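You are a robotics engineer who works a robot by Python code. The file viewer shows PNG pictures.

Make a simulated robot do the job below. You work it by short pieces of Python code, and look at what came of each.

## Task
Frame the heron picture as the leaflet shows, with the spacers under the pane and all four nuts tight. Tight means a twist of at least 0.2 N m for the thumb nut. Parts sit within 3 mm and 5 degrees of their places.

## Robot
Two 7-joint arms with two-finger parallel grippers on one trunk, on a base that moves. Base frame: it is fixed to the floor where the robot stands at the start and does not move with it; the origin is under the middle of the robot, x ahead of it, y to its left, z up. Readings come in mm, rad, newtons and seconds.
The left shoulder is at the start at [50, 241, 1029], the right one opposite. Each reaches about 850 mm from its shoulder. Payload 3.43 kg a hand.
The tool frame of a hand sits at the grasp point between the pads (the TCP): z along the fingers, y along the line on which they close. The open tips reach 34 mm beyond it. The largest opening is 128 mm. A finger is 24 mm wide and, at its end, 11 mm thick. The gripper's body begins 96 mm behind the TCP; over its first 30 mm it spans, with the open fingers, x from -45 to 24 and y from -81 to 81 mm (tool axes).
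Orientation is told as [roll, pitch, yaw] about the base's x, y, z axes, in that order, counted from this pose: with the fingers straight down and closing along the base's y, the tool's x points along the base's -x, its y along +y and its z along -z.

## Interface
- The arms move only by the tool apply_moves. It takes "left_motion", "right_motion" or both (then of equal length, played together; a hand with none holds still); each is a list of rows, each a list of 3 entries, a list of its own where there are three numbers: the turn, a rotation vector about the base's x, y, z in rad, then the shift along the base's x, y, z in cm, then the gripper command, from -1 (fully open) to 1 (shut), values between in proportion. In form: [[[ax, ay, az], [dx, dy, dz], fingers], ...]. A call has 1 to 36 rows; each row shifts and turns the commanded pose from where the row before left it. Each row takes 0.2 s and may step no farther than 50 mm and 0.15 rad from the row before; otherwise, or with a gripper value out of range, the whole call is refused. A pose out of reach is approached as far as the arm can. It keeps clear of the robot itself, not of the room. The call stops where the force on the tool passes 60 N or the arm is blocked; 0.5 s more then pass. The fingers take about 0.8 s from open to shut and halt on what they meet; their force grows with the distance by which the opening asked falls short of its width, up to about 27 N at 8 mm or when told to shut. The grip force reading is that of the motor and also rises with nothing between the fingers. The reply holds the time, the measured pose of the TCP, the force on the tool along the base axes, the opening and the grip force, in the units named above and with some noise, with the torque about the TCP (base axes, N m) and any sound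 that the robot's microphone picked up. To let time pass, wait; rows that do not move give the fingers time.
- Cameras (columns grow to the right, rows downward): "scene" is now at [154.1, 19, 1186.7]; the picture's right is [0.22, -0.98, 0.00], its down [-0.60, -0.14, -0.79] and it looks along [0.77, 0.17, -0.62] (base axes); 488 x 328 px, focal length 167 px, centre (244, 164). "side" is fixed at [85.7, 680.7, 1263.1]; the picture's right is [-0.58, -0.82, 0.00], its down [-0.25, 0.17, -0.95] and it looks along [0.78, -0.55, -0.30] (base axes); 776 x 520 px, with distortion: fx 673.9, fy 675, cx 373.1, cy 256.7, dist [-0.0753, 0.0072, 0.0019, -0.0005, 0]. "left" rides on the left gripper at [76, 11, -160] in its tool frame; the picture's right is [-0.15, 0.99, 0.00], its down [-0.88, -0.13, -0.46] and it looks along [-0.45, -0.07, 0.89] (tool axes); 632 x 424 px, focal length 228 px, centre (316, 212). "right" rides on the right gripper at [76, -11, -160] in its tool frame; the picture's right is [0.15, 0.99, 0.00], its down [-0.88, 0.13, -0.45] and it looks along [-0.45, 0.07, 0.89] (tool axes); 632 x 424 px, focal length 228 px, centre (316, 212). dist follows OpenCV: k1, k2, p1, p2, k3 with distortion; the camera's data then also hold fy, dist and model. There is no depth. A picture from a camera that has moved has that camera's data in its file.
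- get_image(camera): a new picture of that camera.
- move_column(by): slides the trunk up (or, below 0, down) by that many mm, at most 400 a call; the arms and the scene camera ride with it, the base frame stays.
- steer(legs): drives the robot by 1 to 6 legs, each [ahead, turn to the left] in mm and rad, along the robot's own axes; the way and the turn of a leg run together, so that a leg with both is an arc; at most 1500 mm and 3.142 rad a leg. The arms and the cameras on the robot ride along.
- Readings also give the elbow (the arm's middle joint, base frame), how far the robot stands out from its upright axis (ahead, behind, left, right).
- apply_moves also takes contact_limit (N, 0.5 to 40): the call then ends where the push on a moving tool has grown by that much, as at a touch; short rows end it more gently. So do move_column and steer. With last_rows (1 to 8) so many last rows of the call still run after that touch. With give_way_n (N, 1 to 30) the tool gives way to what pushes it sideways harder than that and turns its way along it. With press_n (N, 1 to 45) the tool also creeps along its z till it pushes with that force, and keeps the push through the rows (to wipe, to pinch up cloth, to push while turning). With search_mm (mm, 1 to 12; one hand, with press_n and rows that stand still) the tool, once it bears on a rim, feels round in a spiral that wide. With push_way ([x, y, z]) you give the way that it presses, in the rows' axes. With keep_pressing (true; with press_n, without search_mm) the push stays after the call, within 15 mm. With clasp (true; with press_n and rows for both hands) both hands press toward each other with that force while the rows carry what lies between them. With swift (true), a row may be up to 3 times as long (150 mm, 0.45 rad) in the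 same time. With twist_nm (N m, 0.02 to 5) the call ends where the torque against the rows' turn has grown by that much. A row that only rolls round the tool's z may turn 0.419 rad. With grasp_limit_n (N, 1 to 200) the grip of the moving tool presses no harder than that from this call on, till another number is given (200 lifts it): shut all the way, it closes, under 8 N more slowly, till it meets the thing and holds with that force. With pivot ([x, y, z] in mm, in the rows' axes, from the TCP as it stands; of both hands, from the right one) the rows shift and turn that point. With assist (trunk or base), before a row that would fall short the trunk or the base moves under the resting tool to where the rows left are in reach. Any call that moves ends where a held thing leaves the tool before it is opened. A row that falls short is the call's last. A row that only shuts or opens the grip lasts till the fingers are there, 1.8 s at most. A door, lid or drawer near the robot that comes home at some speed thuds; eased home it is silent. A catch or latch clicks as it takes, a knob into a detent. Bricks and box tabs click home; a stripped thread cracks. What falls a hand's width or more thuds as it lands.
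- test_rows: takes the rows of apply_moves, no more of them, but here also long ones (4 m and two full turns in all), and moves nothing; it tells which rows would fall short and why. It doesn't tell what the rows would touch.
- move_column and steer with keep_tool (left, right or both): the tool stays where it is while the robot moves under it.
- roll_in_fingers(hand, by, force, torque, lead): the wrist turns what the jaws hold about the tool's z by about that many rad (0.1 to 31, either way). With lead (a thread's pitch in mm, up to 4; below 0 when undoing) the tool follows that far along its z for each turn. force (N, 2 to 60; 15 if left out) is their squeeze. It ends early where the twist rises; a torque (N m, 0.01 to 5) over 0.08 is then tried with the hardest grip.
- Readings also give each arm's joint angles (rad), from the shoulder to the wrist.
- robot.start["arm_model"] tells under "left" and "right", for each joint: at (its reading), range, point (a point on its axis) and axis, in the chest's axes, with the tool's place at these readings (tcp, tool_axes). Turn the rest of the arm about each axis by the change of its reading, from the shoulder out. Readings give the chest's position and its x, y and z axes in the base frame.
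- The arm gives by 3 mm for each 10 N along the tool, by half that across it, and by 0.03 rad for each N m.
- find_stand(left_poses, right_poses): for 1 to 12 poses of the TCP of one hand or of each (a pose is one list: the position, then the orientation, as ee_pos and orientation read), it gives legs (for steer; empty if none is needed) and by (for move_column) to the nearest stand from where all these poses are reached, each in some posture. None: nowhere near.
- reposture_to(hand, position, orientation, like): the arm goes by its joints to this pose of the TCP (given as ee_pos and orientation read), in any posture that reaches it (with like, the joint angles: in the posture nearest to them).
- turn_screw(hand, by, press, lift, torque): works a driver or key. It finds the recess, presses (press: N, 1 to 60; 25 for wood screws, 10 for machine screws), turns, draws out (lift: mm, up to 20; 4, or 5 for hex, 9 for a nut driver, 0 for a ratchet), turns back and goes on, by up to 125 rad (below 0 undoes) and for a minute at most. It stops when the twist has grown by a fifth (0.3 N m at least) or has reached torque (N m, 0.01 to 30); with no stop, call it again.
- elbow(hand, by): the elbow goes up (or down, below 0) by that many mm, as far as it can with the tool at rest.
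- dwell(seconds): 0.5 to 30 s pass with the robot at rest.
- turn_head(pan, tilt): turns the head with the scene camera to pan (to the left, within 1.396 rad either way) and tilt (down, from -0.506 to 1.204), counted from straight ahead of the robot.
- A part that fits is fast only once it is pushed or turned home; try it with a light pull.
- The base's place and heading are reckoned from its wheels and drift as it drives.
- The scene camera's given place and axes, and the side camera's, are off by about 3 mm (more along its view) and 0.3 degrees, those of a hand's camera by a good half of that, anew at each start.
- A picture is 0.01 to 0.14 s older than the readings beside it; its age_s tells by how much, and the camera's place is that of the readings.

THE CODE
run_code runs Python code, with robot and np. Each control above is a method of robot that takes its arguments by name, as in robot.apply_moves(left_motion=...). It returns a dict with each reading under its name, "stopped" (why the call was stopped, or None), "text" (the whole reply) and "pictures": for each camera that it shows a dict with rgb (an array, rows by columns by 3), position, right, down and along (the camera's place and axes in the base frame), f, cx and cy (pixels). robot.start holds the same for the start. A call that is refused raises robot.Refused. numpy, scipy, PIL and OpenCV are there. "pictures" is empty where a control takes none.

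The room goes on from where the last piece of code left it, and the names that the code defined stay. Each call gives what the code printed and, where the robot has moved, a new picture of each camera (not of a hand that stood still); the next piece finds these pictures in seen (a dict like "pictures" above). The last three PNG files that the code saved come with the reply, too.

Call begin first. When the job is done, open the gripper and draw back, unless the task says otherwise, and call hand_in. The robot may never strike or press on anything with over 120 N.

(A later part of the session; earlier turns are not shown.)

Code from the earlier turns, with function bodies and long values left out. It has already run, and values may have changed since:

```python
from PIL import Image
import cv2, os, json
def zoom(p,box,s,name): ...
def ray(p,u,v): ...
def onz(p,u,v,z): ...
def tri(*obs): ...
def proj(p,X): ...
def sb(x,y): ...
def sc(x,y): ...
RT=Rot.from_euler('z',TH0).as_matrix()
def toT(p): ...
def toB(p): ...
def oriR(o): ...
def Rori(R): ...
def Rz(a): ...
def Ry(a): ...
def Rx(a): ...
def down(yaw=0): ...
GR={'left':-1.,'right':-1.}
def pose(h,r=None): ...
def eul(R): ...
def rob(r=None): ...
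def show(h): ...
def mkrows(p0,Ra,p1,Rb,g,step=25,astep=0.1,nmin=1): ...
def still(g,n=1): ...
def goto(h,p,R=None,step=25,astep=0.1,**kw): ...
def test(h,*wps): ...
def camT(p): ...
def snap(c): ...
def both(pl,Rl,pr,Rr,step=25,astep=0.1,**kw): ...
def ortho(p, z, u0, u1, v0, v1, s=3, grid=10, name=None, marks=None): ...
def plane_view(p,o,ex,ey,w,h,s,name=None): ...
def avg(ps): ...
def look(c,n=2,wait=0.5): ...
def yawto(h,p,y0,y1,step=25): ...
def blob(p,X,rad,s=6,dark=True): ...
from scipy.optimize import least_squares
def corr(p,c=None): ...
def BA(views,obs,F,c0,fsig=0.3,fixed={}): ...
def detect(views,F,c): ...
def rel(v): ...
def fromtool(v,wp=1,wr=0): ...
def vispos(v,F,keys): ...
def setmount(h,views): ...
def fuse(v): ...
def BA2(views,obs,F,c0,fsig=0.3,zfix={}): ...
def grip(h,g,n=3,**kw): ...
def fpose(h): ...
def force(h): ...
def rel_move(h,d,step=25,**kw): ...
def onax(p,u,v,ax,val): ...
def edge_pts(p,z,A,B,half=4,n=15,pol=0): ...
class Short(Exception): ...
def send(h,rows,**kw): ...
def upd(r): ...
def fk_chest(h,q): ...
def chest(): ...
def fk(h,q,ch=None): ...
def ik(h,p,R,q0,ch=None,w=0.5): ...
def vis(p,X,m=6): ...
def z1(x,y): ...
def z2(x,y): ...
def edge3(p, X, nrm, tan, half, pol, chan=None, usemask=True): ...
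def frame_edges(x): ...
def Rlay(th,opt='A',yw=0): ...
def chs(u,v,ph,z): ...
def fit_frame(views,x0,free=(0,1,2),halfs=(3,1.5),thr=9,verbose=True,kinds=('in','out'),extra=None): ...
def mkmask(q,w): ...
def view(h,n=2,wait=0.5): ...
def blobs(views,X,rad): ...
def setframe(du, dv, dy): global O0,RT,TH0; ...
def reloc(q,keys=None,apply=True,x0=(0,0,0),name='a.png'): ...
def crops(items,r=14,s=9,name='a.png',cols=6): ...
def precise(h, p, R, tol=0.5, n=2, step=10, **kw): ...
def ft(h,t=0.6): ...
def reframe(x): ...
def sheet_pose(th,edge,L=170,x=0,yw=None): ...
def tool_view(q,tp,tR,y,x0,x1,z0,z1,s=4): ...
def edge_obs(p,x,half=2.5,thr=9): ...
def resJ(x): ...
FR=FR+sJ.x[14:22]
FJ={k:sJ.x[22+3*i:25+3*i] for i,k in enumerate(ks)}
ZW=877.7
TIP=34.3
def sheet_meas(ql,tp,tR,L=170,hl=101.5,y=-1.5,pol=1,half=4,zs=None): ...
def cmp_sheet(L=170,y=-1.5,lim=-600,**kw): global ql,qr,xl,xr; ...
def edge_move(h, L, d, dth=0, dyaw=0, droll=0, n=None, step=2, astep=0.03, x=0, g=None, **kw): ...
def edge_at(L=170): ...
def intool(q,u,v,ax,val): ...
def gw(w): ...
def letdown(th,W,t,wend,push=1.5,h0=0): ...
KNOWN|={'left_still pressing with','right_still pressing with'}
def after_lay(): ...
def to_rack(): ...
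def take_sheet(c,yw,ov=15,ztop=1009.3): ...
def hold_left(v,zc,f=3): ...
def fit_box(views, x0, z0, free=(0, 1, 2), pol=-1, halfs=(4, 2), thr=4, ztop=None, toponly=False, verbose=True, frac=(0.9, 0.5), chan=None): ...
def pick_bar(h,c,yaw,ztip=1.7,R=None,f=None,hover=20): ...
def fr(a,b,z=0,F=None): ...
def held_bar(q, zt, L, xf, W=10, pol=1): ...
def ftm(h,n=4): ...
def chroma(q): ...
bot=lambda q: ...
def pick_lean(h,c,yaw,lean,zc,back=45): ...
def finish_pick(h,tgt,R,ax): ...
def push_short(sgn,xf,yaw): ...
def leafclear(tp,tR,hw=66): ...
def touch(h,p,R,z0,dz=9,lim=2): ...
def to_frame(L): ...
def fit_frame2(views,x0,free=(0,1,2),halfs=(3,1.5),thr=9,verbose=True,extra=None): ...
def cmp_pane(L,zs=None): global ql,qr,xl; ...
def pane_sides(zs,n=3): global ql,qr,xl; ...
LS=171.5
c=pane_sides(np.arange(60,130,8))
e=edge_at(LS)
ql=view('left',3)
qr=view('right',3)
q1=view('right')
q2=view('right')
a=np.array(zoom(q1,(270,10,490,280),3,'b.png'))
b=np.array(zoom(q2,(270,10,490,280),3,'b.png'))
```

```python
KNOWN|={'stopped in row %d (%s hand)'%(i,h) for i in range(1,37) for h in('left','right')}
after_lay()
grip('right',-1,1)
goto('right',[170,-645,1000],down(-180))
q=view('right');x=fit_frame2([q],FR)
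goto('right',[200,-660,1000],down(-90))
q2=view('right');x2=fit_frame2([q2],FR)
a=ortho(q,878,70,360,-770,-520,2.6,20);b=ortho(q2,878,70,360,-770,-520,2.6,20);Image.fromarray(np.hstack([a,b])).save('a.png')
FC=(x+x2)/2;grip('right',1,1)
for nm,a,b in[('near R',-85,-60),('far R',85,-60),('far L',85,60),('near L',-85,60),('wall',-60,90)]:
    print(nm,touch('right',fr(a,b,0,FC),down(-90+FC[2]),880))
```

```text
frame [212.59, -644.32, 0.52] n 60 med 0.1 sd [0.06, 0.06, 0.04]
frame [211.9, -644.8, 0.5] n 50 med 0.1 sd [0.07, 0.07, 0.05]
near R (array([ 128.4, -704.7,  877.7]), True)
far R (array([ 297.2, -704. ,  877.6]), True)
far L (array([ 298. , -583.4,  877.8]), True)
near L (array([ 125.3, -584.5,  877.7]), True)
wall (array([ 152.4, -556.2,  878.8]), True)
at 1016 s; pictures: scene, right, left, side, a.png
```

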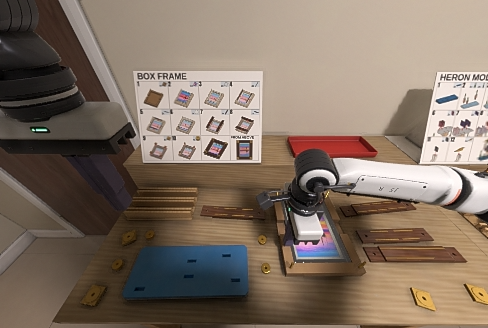

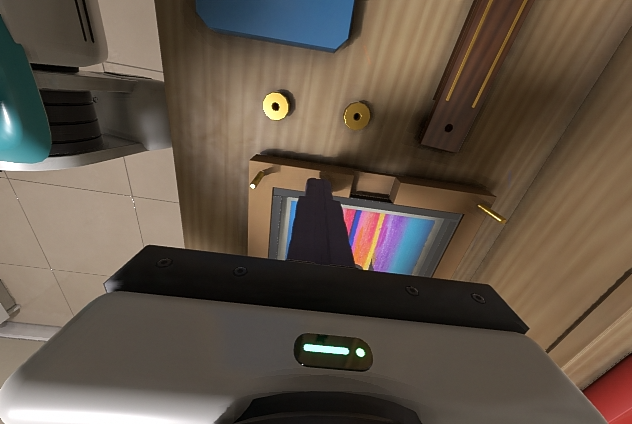

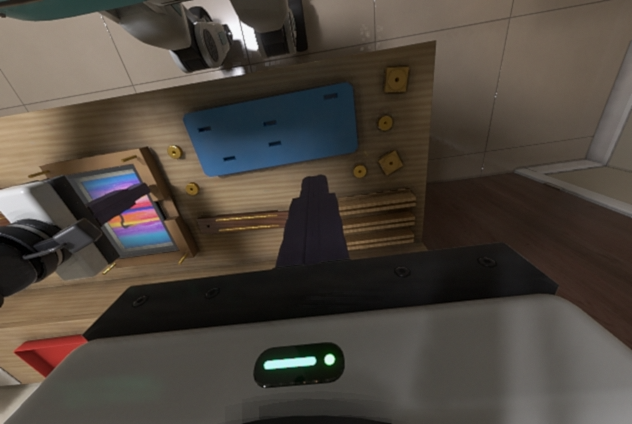

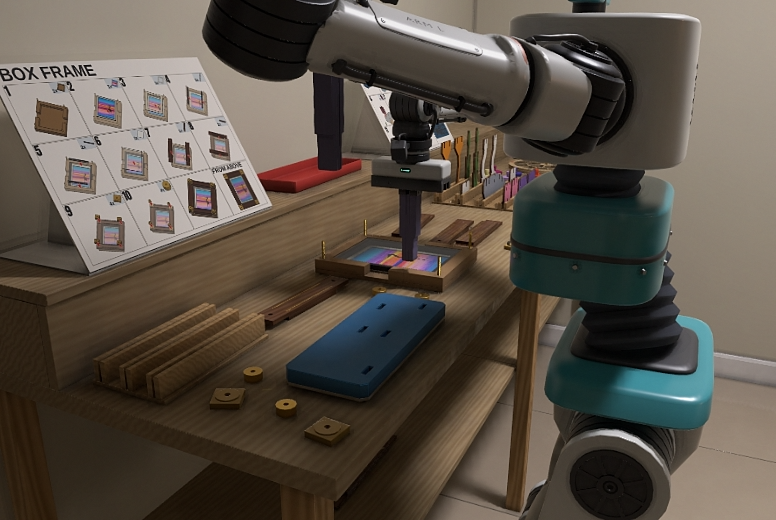

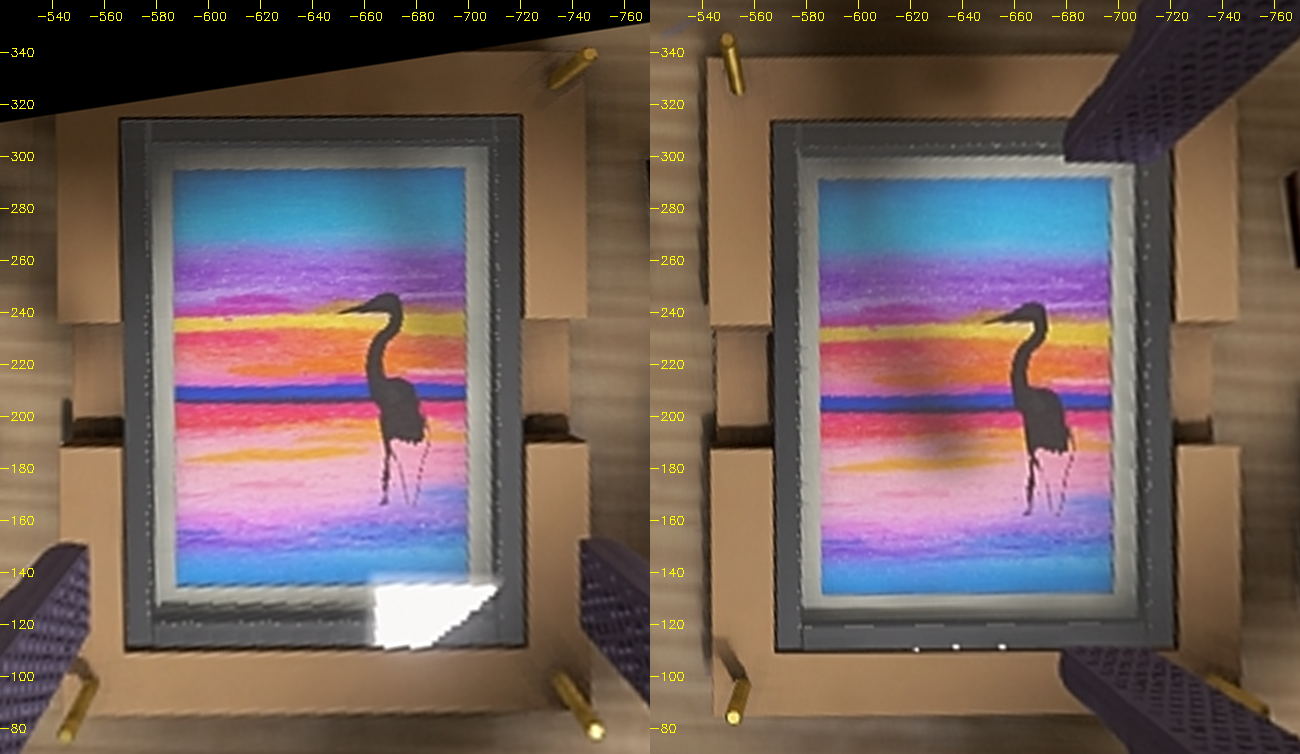

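```python
rel_move('right',[20,-20,70],step=15)
reframe(FC);grip('right',-1,1)
SVW=[]
y=-90
for p,yy in [([200,-680,965],-90),([170,-645,965],-180),([215,-610,965],-270),([215,-700,965],-90),([245,-645,965],0)]:
    yawto('right',p,y,yy);y=yy;q=view('right');q['xf']=fit_frame2([q],FR);SVW.append(q)
crops([(v,fr(a,b,912,v['xf']),f'{a},{b}') for a,b in((115,90),(115,-90),(-115,90),(-115,-90)) for v in SVW],r=12,s=10,cols=5)
goto('right',[230,-900,1000],down(0));RV=[view('right')]
goto('right',[150,-900,1000],down(-150));RV.append(view('right'))
ortho(RV[0],863.8,60,360,-1100,-760,3,20,'b.png');
```

```text
frame [212.76, -645.41, 0.46] n 49 med 0.04 sd [0.07, 0.06, 0.04]
frame [212.08, -645.06, 0.6] n 48 med 0.24 sd [0.08, 0.1, 0.06]
frame [212.5, -644.66, 0.52] n 50 med 0.1 sd [0.07, 0.08, 0.05]
frame [213.06, -645.56, 0.43] n 50 med 0.1 sd [0.07, 0.07, 0.05]
frame [212.89, -645.85, 0.42] n 53 med 0.19 sd [0.07, 0.08, 0.05]
at 1048 s; pictures: scene, right, side, a.png, b.png
```

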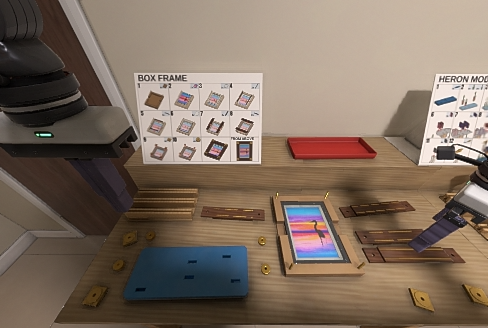

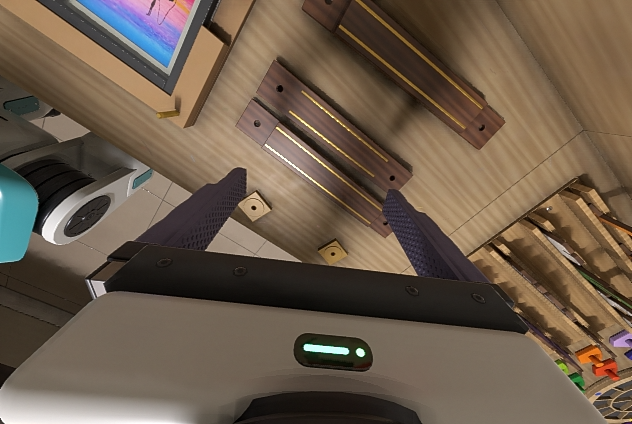

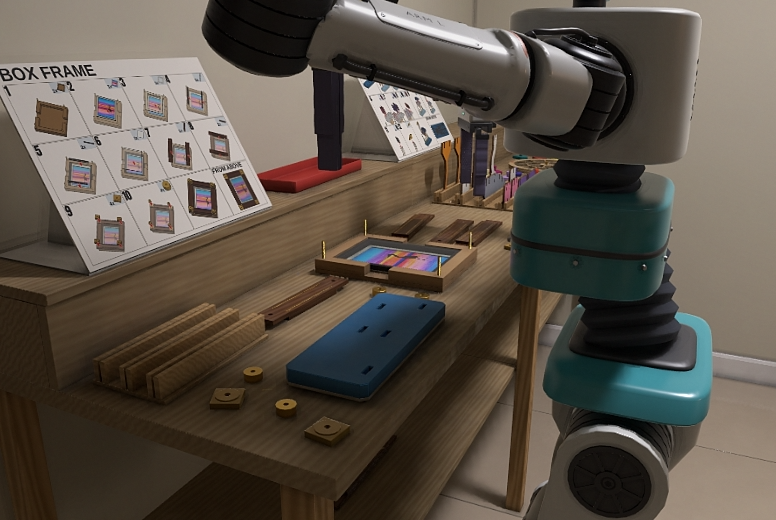

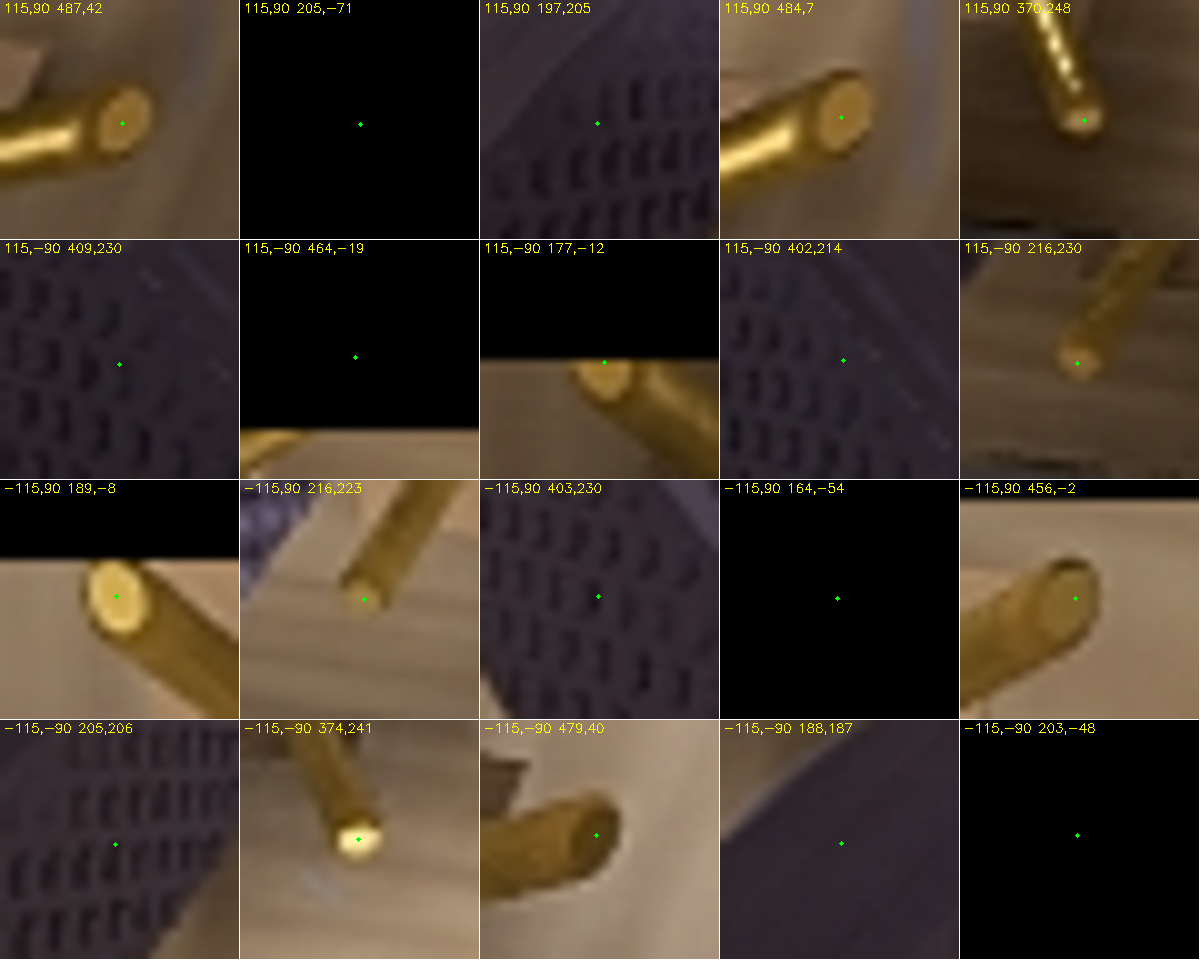

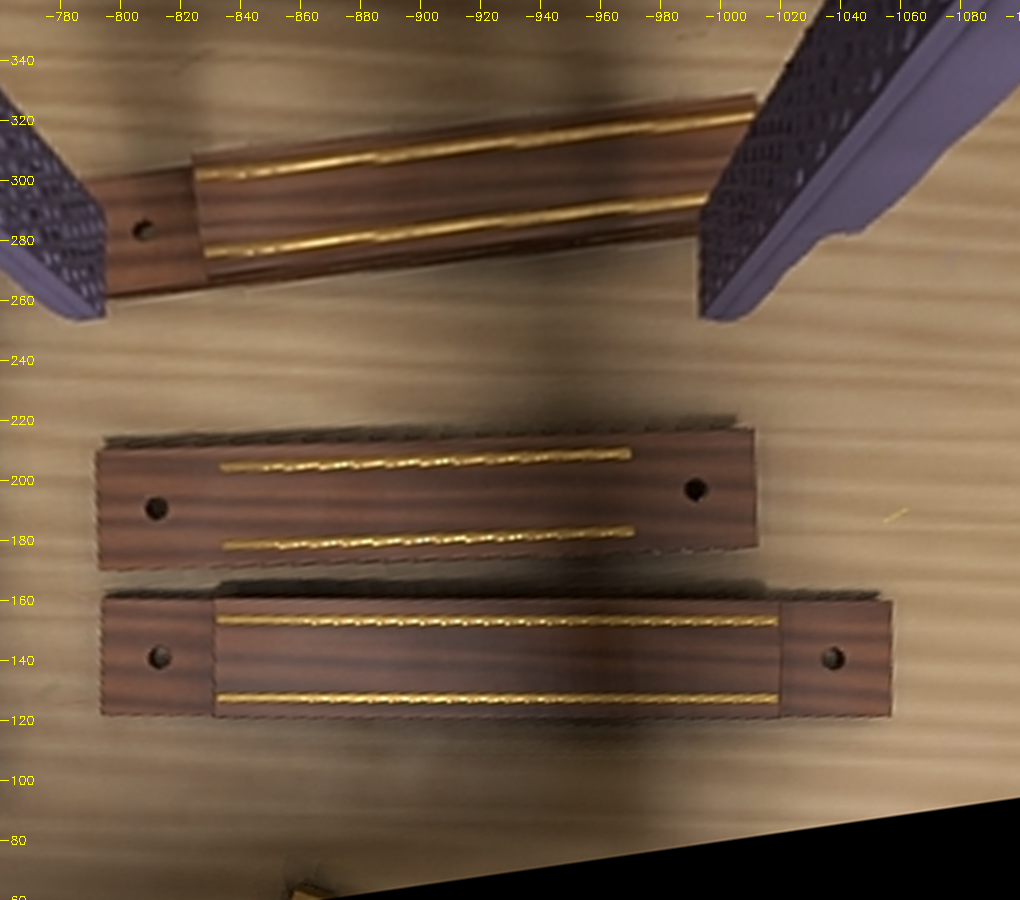

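```python
def circle_fit(q,X,r,pol=0,half=1.6,n=24,cq=None):
    X=np.array(X,float)
    for it in range(3):
        pts=[]
        for t in np.linspace(0,2*np.pi,n,endpoint=False):
            nn=np.array([np.cos(t),np.sin(t),0]);e=edge3(cq or q,X+r*nn,nn,np.array([-nn[1],nn[0],0])*0.25,half,pol,usemask=(r>8))
            if e and e[1]>3: pts.append(onz(q,*e[0],X[2])[:2])
        pts=np.array(pts)
        s=least_squares(lambda y:np.linalg.norm(pts-y[:2],axis=1)-y[2],np.r_[X[:2],r],loss='cauchy',f_scale=0.2)
        X[:2]=s.x[:2]
    return X,s.x[2],len(pts),np.median(np.abs(s.fun))
def holes(views,Xs,r=3.75):
    out=[]
    for X in Xs:
        o=[]
        for v in views:
            if vis(v,X,8):
                Xn,a,im=blob(v,np.array(X,float),10);c=circle_fit(v,Xn,r,1);o.append(c[0]);print(np.round(c[0],2).tolist(),np.round(c[1:],2).tolist())
        out.append(np.mean(o,0))
    return out
hs=holes(RV,[FJ['LA1'],FJ['LA2']])
c=(hs[0]+hs[1])/2;d=hs[0]-hs[1];yw=np.degrees(np.arctan2(d[1],d[0]));print(c,yw,np.linalg.norm(d))
grip('right',gw(58),1)
goto('right',[c[0],c[1],960],down(yw-180),step=15)
q=view('right');h1=holes([q],[hs[0]])[0];print(h1-hs[0])
assert np.linalg.norm(h1-hs[0])<2.5
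g=pick_bar('right',c,yw-180,ztip=2.2)
GQ=view('right');h1=holes([GQ],[hs[0]])[0];HT=GQ['tR'].T@(h1-GQ['tp']);print('hole in tool',HT)
tool_view2=lambda q,z,x0,x1,y0,y1,s,name=None:plane_view(q,q['tp']+q['tR']@np.array([x1,y0,z]),q['tR'][:,1],-q['tR'][:,0],y1-y0,x1-x0,s,name)
tool_view2(GQ,HT[2]-7,-80,150,-50,50,4,'a.png');
```

```text
[285.8, -805.79, 856.87] [3.79, 21.0, 0.19]
[310.03, -1033.33, 856.5] [3.7, 23.0, 0.07]
[ 297.9 -919.6  856.7] 96.07837119966074 228.82335356137688
[286.44, -805.82, 856.87] [3.95, 24.0, 0.1]
[ 0.6 -0.   0. ]
at [-0.4  1.6 -0.8] ([0.08, 0.27, -0.11], [0.0, -0.04, 0.01], 58.4, 0.1)
gripped [-0.4  1.9 -0.5] ([0.05, 0.34, 0.14], [-0.0, -0.01, 0.03], 39.5, 26.7)
[285.29, -805.95, 856.87] [3.96, 24.0, 0.05]
hole in tool [112.3  -0.4  29.3]
at 1061 s; pictures: scene, right, side, a.png
```

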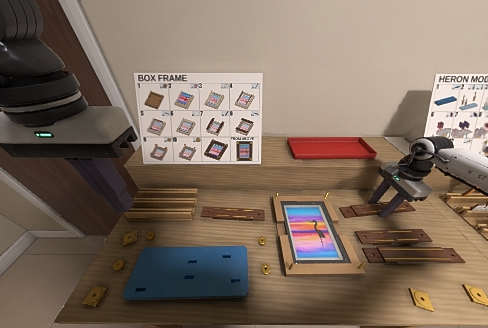

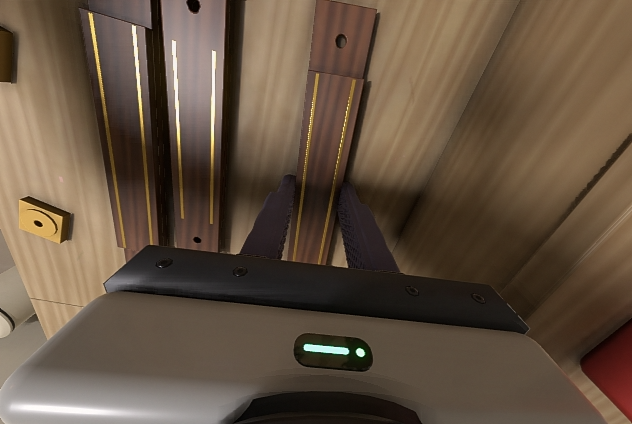

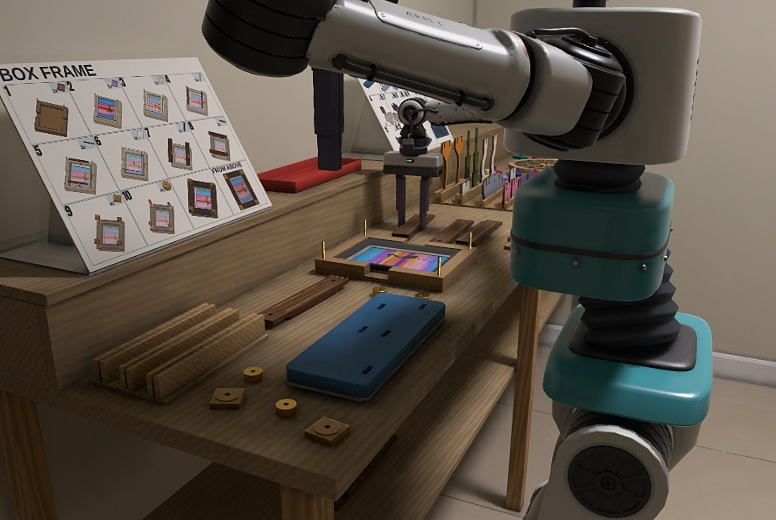

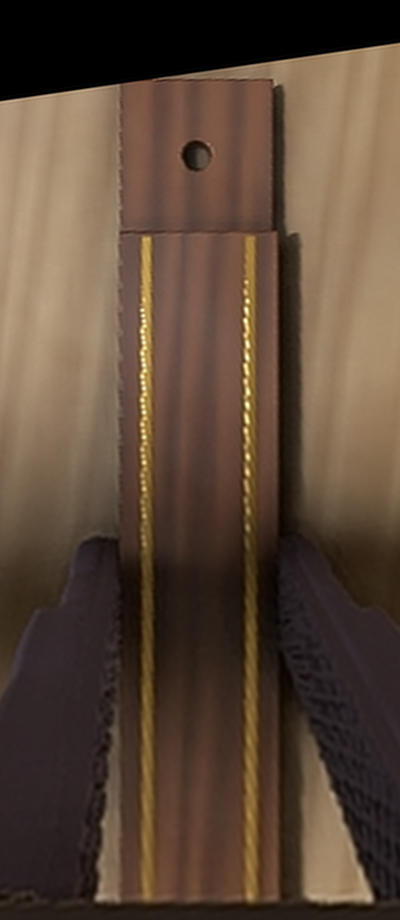

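```python
def addmask(q,x0,x1,y0,y1,z0,z1):
    B=np.array([(x,y,z) for x in(x0,x1) for y in(y0,y1) for z in(z0,z1)]);uv=proj(q,q['tp']+B@q['tR'].T)
    cv2.fillConvexPoly(q['mask'],cv2.convexHull(uv.round().astype(np.int32)),1);return q
def rail_err(h,H,span,studs,fitter=None):
    q=view(h,2);addmask(q,H[0]-span-21,H[0]+21,-21,21,H[2]-14,H[2])
    xf=(fitter or (lambda q:fit_frame2([q],FR,verbose=False)))(q)
    P1=q['tp']+q['tR']@H;P2=q['tp']+q['tR']@(H-[span,0,0])
    S1_,S2_=[fr(a,b,912,xf) for a,b in studs]
    e1,e2=S1_-P1,S2_-P2
    print('frame',np.round(xf[:3],2).tolist(),'err1',np.round(e1,2).tolist(),'err2',np.round(e2,2).tolist(),'eul',np.round(eul(q['tR']),2).tolist())
    return e1,e2,P1,P2,q
def rail_fix(h,e1,e2,P1,P2,zc):
    d=(P1-P2);L=np.linalg.norm(d);d/=L
    rv=np.cross(d,(e1-e2))/L
    mid=(P1+P2)/2;p0=pose(h)[0];sh=(e1+e2)/2+[0,0,zc]
    rows=[[(RT@rv/2).tolist(),(RT@sh/20).tolist(),GR[h]]]*2
    return send(h,rows,pivot=(RT@(mid-p0)).tolist())
def rail_align(h,H,span,studs,zc=2.0,tol=0.4,n=6,fitter=None):
    for i in range(n):
        e1,e2,P1,P2,q=rail_err(h,H,span,studs,fitter)
        if max(np.linalg.norm(e1[:2]),np.linalg.norm(e2[:2]))<tol and abs((e1[2]+e2[2])/2+zc)<1.2: return True,q
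        rail_fix(h,e1,e2,P1,P2,zc)
    return False,q
HR=np.array([HT[0],HT[1],HT[2]+7])
rel_move('right',[0,0,30],step=6);rel_move('right',[-20,0,70],step=15)
goto('right',[240,-700,990],down(-40),step=18,astep=0.08)
Rg=down(FR[2]);tg=fr(-115,90,914.5)-Rg@HR
goto('right',tg+[0,0,30],Rg,step=18,astep=0.08)
precise('right',tg+[0,0,3],Rg,step=6)
ok,q=rail_align('right',HR,230,[(-115,90),(115,90)])
print(ok,ft('right'))
tool_view2(q,HT[2],60,150,-45,45,8,'a.png');
```

```text
frame [213.23, -644.63, 0.47] err1 [0.56, 0.75, -5.05] err2 [0.57, 0.37, -3.84] eul [-0.07, 0.3, 0.57]
frame [213.73, -645.78, 0.46] err1 [-0.12, -0.13, -0.92] err2 [-0.11, -0.64, -1.64] eul [-0.12, -0.18, 0.59]
frame [212.29, -645.55, 0.53] err1 [0.66, -0.17, -2.2] err2 [0.67, -0.35, -2.85] eul [-0.06, -0.16, 0.58]
frame [212.71, -645.21, 0.44] err1 [-0.31, 0.43, -3.27] err2 [-0.3, 0.27, -2.0] eul [-0.08, 0.32, 0.48]
frame [213.78, -645.44, 0.44] err1 [-0.2, -0.09, -1.31] err2 [-0.21, 1.54, -1.91] eul [-0.11, -0.15, 0.03]
frame [214.07, -645.97, 0.42] err1 [-0.35, -0.81, -1.42] err2 [-0.35, -1.19, -1.99] eul [-0.11, -0.14, 0.52]
False ([0.08, 0.4, -0.57], [-0.04, 0.02, -0.04], 39.5, 26.3)
at 1080 s; pictures: scene, right, side, a.png
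```

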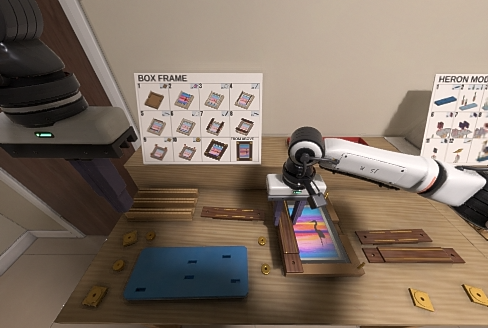

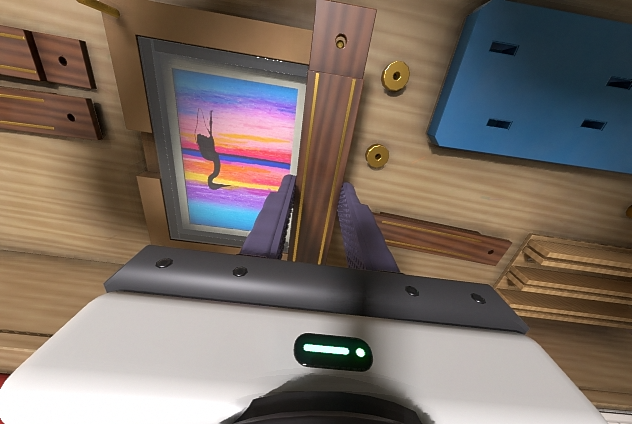

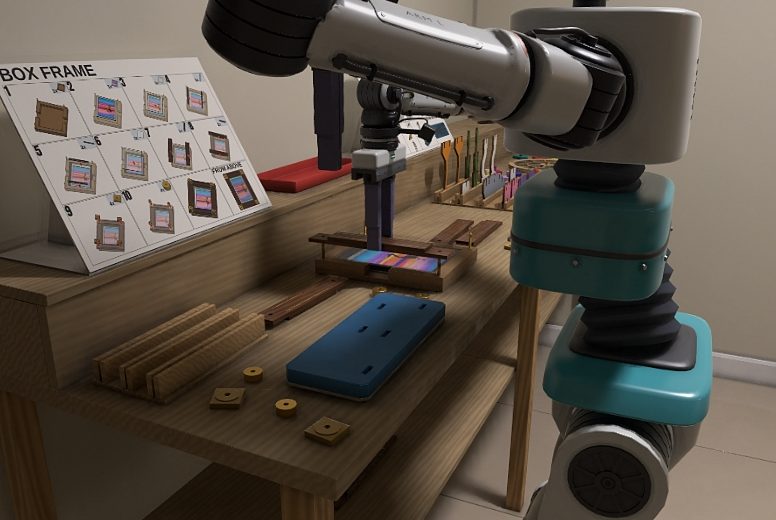

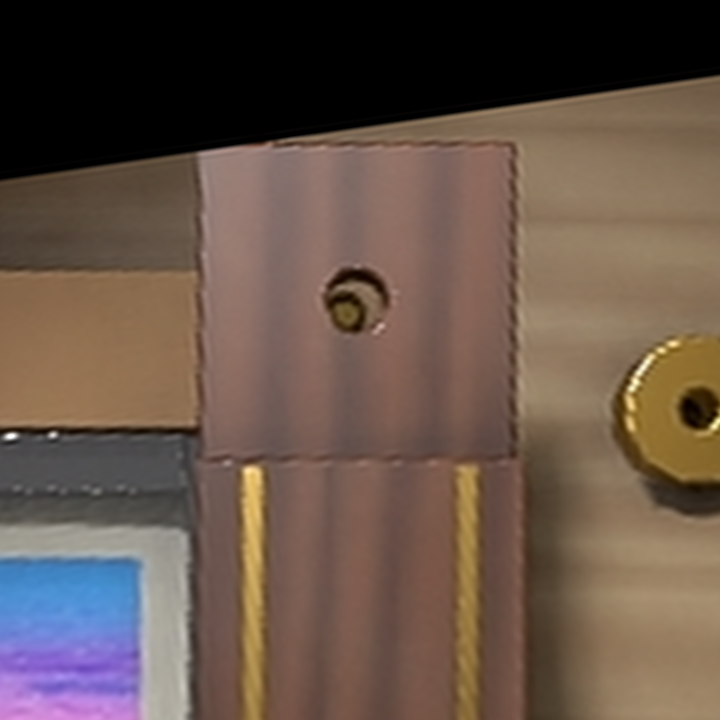

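```python
def rail_align(h,H,span,studs,zc=2.0,tol=0.55,n=7,fitter=None):
    for i in range(n):
        e1,e2,P1,P2,q=rail_err(h,H,span,studs,fitter)
        if max(np.linalg.norm(e1[:2]),np.linalg.norm(e2[:2]))<tol and -4<(e1[2]+e2[2])/2<-0.8: return True,q
        if i==n-1: break
        d=(P1-P2);L=np.linalg.norm(d);d/=L;rv=np.cross(d,(e1-e2))/L
        rv[:2]*=(0.7 if abs(e1[2]-e2[2])>1.6 else 0);rv[2]*=(0.7 if np.linalg.norm((e1-e2)[:2])>0.8 else 0)
        sh=(e1+e2)/2*0.8;sh[2]=((e1[2]+e2[2])/2+zc)*(abs((e1[2]+e2[2])/2+zc)>1)
        send(h,[[(RT@rv/2).tolist(),(RT@sh/20).tolist(),GR[h]]]*2,pivot=(RT@((P1+P2)/2-pose(h)[0])).tolist())
    return False,q
ok,q=rail_align('right',HR,230,[(-115,90),(115,90)])
print(ok)
if ok:
    r=rel_move('right',[0,0,-10],step=0.7,contact_limit=3)
    e=rail_err('right',HR,230,[(-115,90),(115,90)]);print(r['stopped'] is not None,ft('right'))
    tool_view2(e[4],HT[2],60,150,-45,45,8,'a.png')
```

```text
frame [212.51, -645.49, 0.36] err1 [0.04, 0.67, -2.83] err2 [0.05, 0.28, -1.38] eul [-0.08, 0.36, 0.45]
frame [212.54, -645.68, 0.34] err1 [0.58, 0.54, -2.59] err2 [0.59, 0.08, -1.11] eul [-0.08, 0.37, 0.45]
frame [212.49, -645.67, 0.36] err1 [0.51, 0.44, -2.64] err2 [0.51, 0.05, -1.17] eul [-0.07, 0.36, 0.46]
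frame [212.52, -645.69, 0.32] err1 [-0.39, -0.7, -2.57] err2 [-0.38, -1.18, -1.17] eul [-0.05, 0.35, 0.44]
frame [212.77, -645.74, 0.44] err1 [0.31, 0.42, -2.98] err2 [0.32, 0.2, -1.38] eul [-0.12, 0.4, 0.5]
True
frame [213.11, -646.01, 0.41] err1 [0.1, -0.6, 7.92] err2 [0.11, -0.76, 9.53] eul [-0.09, 0.4, 0.45]
False ([-0.13, -0.41, -0.95], [0.01, 0.03, -0.02], 39.5, 27.1)
at 1090 s; pictures: scene, right, side, a.png
```

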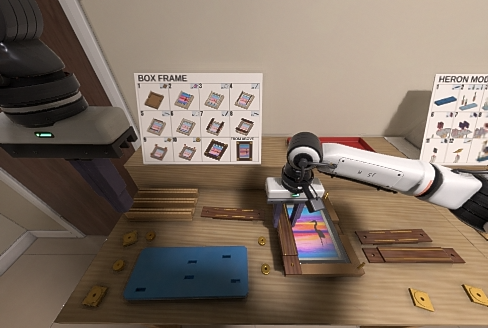

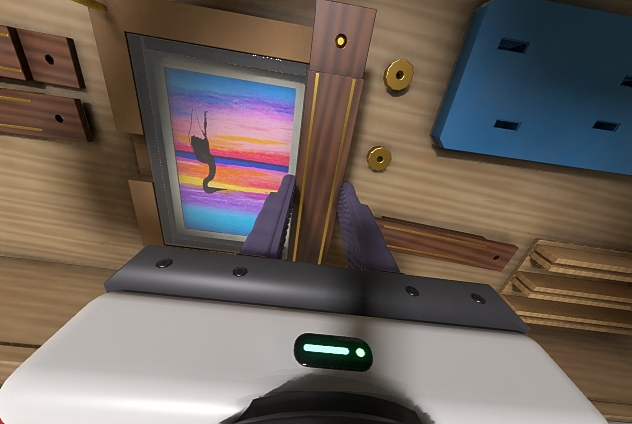

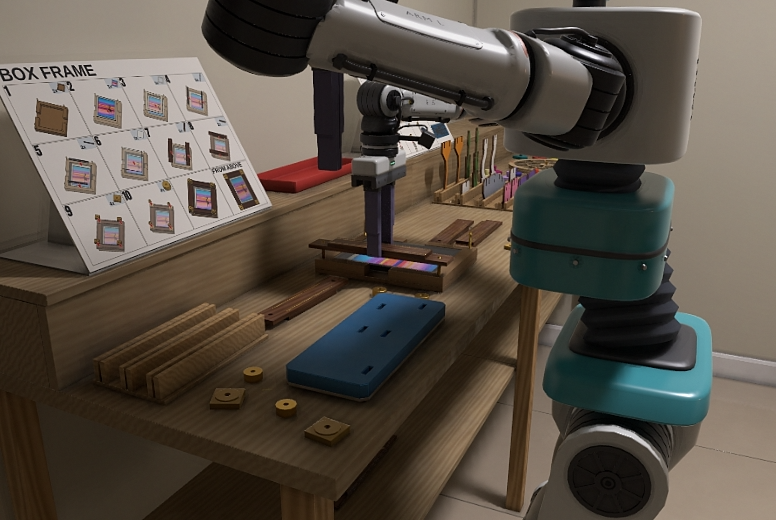

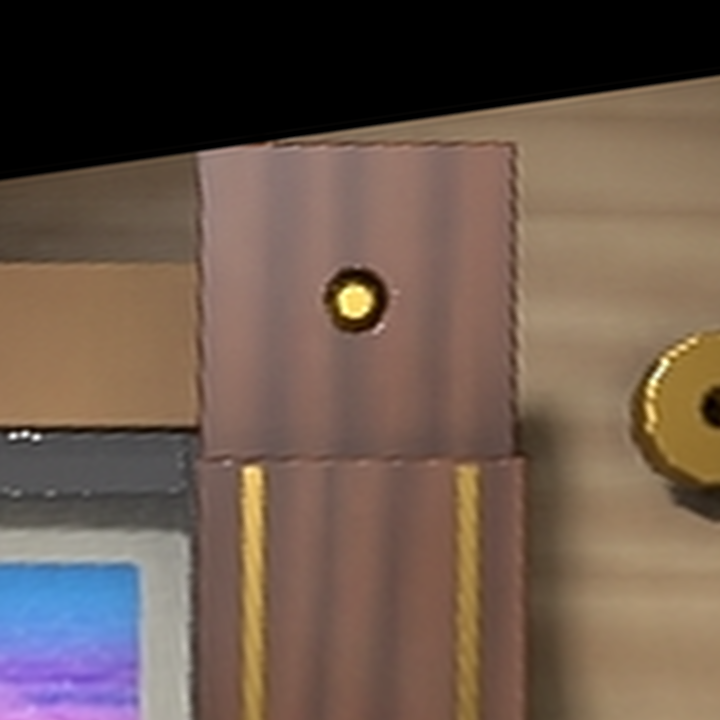

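```python
def seat(h,H,zexp,lim=3,tries=3):
    for i in range(tries):
        p,R,_=fpose(h);zb=p[2]-H[2]
        if zb<zexp+1.3 and i>0: break
        r=rel_move(h,[0,0,zexp-2.5-zb],step=1.0,contact_limit=lim)
    p,R,_=fpose(h);zb=p[2]-H[2];print('underside',round(zb,1),ft(h));return zb
zb=seat('right',HR,878.3)
assert zb<880
grip('right',gw(56),3)
rel_move('right',[0,0,30],step=6);rel_move('right',[0,0,40],step=15)
goto('right',[160,-860,985],down(-90),step=20)
goto('right',[142,-926,950],down(-90),step=15);q=view('right')
ortho(q,863.8,90,240,-1080,-780,4,20,'a.png');
```

```text
underside 878.7 ([0.08, -0.17, -0.29], [-0.0, 0.29, 0.03], 39.5, 26.9)
at 1107 s; pictures: scene, right, side, a.png
```

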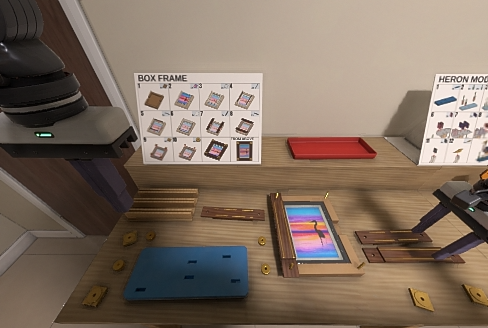

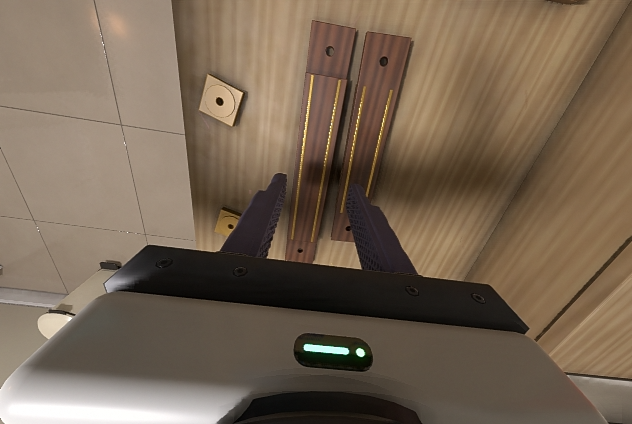

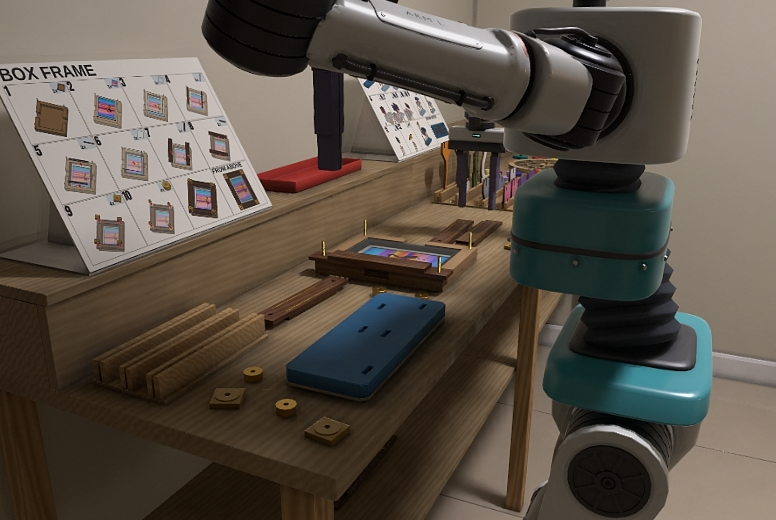

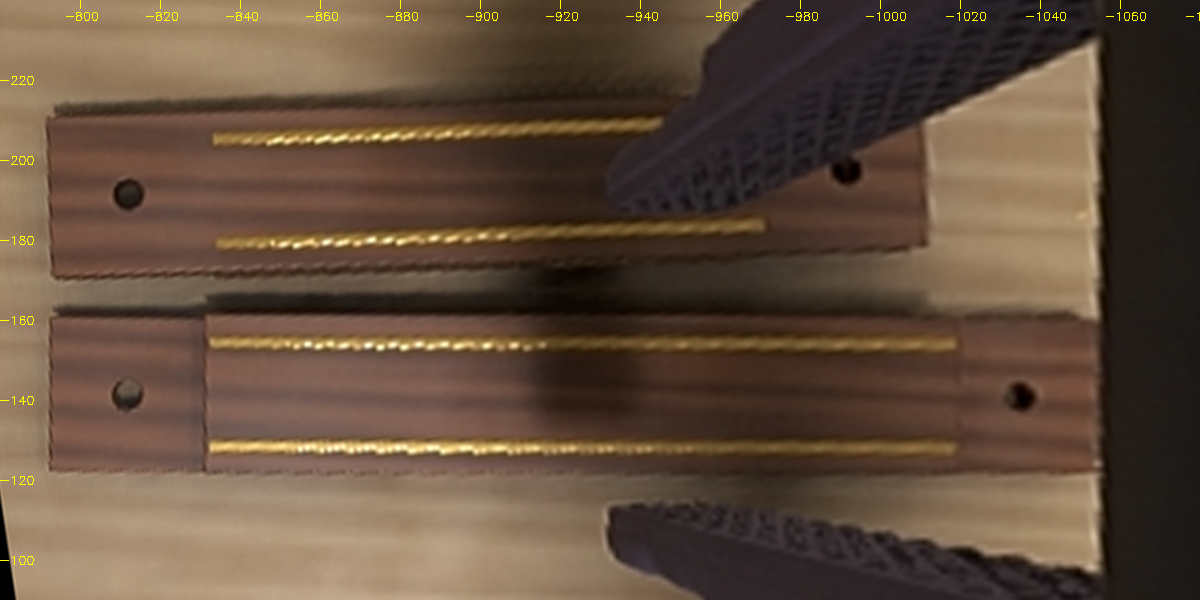

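```python
grip('right',1,1)
precise('right',np.array([142,-925,863.8+TIP+5]),down(-90),step=8,n=1)
rel_move('right',[0,0,-9],step=0.6,contact_limit=2)
print(pose('right')[0],ft('right'))
p0,Ra=pose('right')
r=send('right',still(1,3)+mkrows(p0,Ra,p0+[-16,0,0],Ra,1,1.5),press_n=5)
print(pose('right')[0],ft('right'))
rel_move('right',[0,0,50],step=10)
grip('right',gw(56),1)
q=view('right');hs=holes([q],[np.array([126,-811,856.8]),np.array([126,-1041,856.8])])
ortho(q,856.8,90,240,-1080,-780,4,20,'a.png',marks=hs);
```

```text
[ 140.5 -925.9  898.1] ([0.02, -0.02, -0.07], [0.01, 0.0, 0.02], 0.0, 21.5)
[ 126.7 -926.9  897.8] ([2.68, -0.41, 5.36], [0.01, -0.05, -0.03], 0.0, 20.9)
[125.21, -811.98, 856.8] [4.1, 24.0, 0.12]
[124.05, -1040.79, 856.8] [3.43, 24.0, 0.06]
at 1121 s; pictures: scene, right, side, a.png
```

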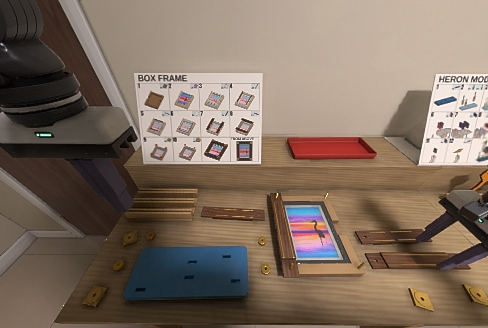

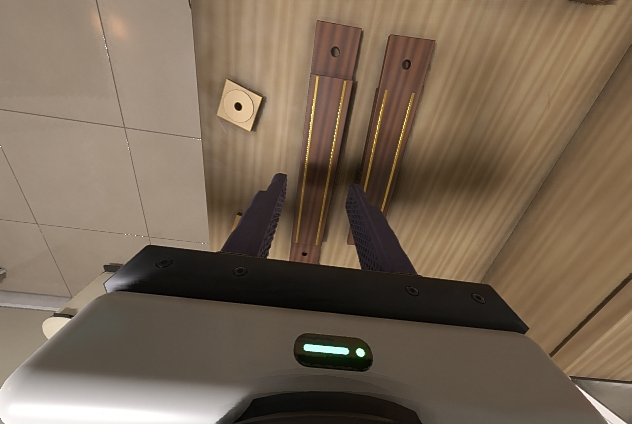

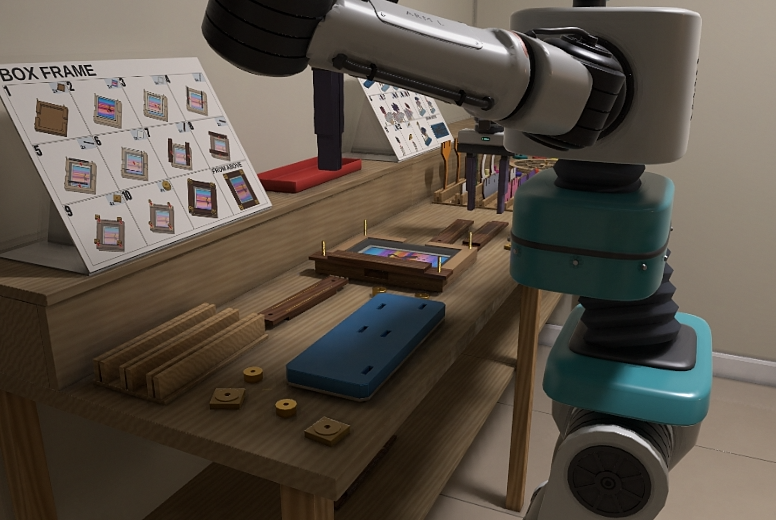

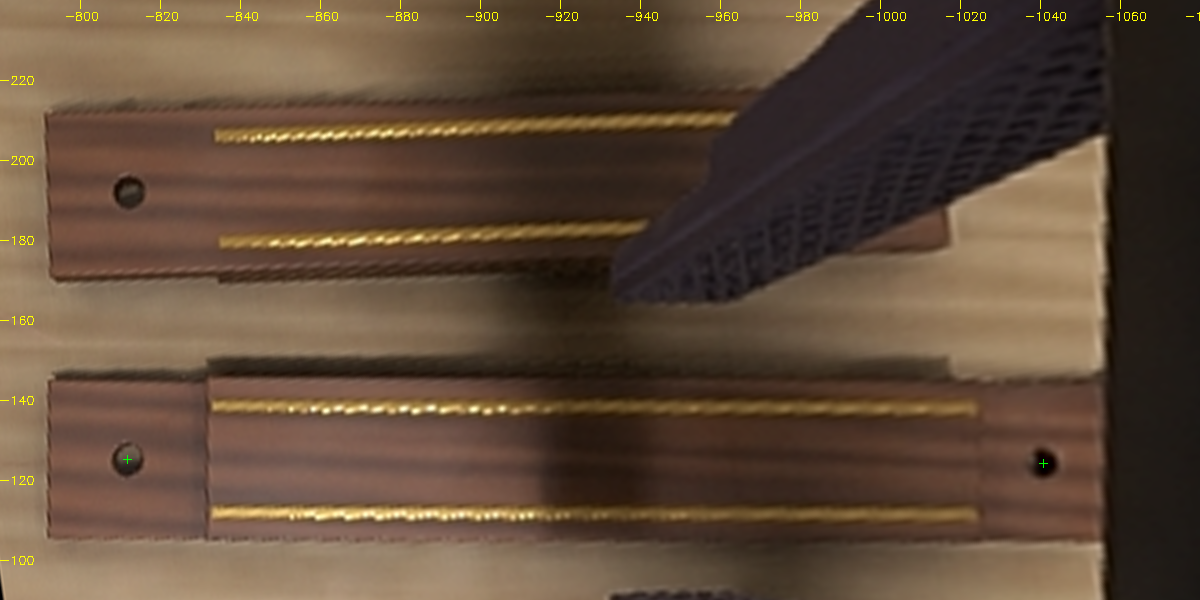

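```python
def take_rail(h,hs,zh,yawoff=-180):
    c=(hs[0]+hs[1])/2;d=hs[0]-hs[1];yw=np.degrees(np.arctan2(d[1],d[0]));print(c,yw,np.linalg.norm(d))
    g=pick_bar(h,c,yw+yawoff,ztip=2.2)
    GQ=view(h);h1=holes([GQ],[hs[0]])[0];HT=GQ['tR'].T@(h1-GQ['tp']);print('hole in tool',HT)
    return HT,GQ
HT,GQ=take_rail('right',hs,856.8)
HR=np.array([HT[0],HT[1],HT[2]+7])
rel_move('right',[0,0,30],step=6);rel_move('right',[10,0,70],step=15)
goto('right',[200,-780,990],down(-40),step=18,astep=0.08)
Rg=down(FR[2]);tg=fr(-115,-90,914.5)-Rg@HR
goto('right',tg+[0,0,30],Rg,step=18,astep=0.08)
precise('right',tg+[0,0,2],Rg,step=6)
locF=lambda X:Rz(-FR[2])@(np.array(X)-[FR[0],FR[1],0])
fitR=lambda q:fit_frame2([q],FR,verbose=False,extra=lambda p,X:locF(X)[1]<55)
ST2=[(-115,-90),(115,-90)]
ok,q=rail_align('right',HR,230,ST2,fitter=fitR)
print(ok)
if ok:
    r=rel_move('right',[0,0,-10],step=0.7,contact_limit=3)
    e=rail_err('right',HR,230,ST2,fitR);print(r['stopped'] is not None,ft('right'));q=e[4]
tool_view2(q,HT[2],60,150,-45,45,8,'a.png');
```

```text
[ 124.6 -926.4  856.8] 89.70935129803885 228.8151895525178
at [-1.6  0.1  0.4] ([0.16, -0.62, 0.21], [0.02, 0.04, -0.04], 56.0, 0.1)
gripped [-1.6  0.   0.7] ([-0.07, 0.1, -0.18], [-0.11, -0.01, -0.02], 39.4, 26.8)
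[123.47, -810.96, 856.8] [4.02, 23.0, 0.09]
hole in tool [115.4  -0.2  30.3]
frame [212.59, -645.48, 0.59] err1 [0.56, 1.03, -5.61] err2 [0.58, -0.04, -4.21] eul [-0.12, 0.35, 0.86]
frame [213.4, -645.48, 0.45] err1 [0.38, 0.43, -2.88] err2 [0.41, -0.97, -1.1] eul [-0.17, 0.44, 0.8]
frame [213.82, -645.47, 0.54] err1 [0.58, -0.19, -1.42] err2 [0.57, 0.85, -1.92] eul [-0.08, -0.12, 0.28]
frame [213.81, -645.47, 0.57] err1 [0.47, -2.25, -1.19] err2 [0.46, -1.41, -1.77] eul [-0.1, -0.14, 0.36]
frame [213.03, -645.48, 0.54] err1 [0.03, -0.43, -0.37] err2 [0.02, 0.53, -1.0] eul [-0.09, -0.16, 0.31]
frame [212.69, -645.48, 0.6] err1 [-0.06, 0.94, -2.96] err2 [-0.05, 0.0, -3.18] eul [-0.13, -0.05, 0.83]
frame [213.06, -645.48, 0.51] err1 [-0.18, 1.05, -1.83] err2 [-0.16, -0.13, -2.14] eul [-0.09, -0.08, 0.81]
False
at 1148 s; pictures: scene, right, side, a.png
```

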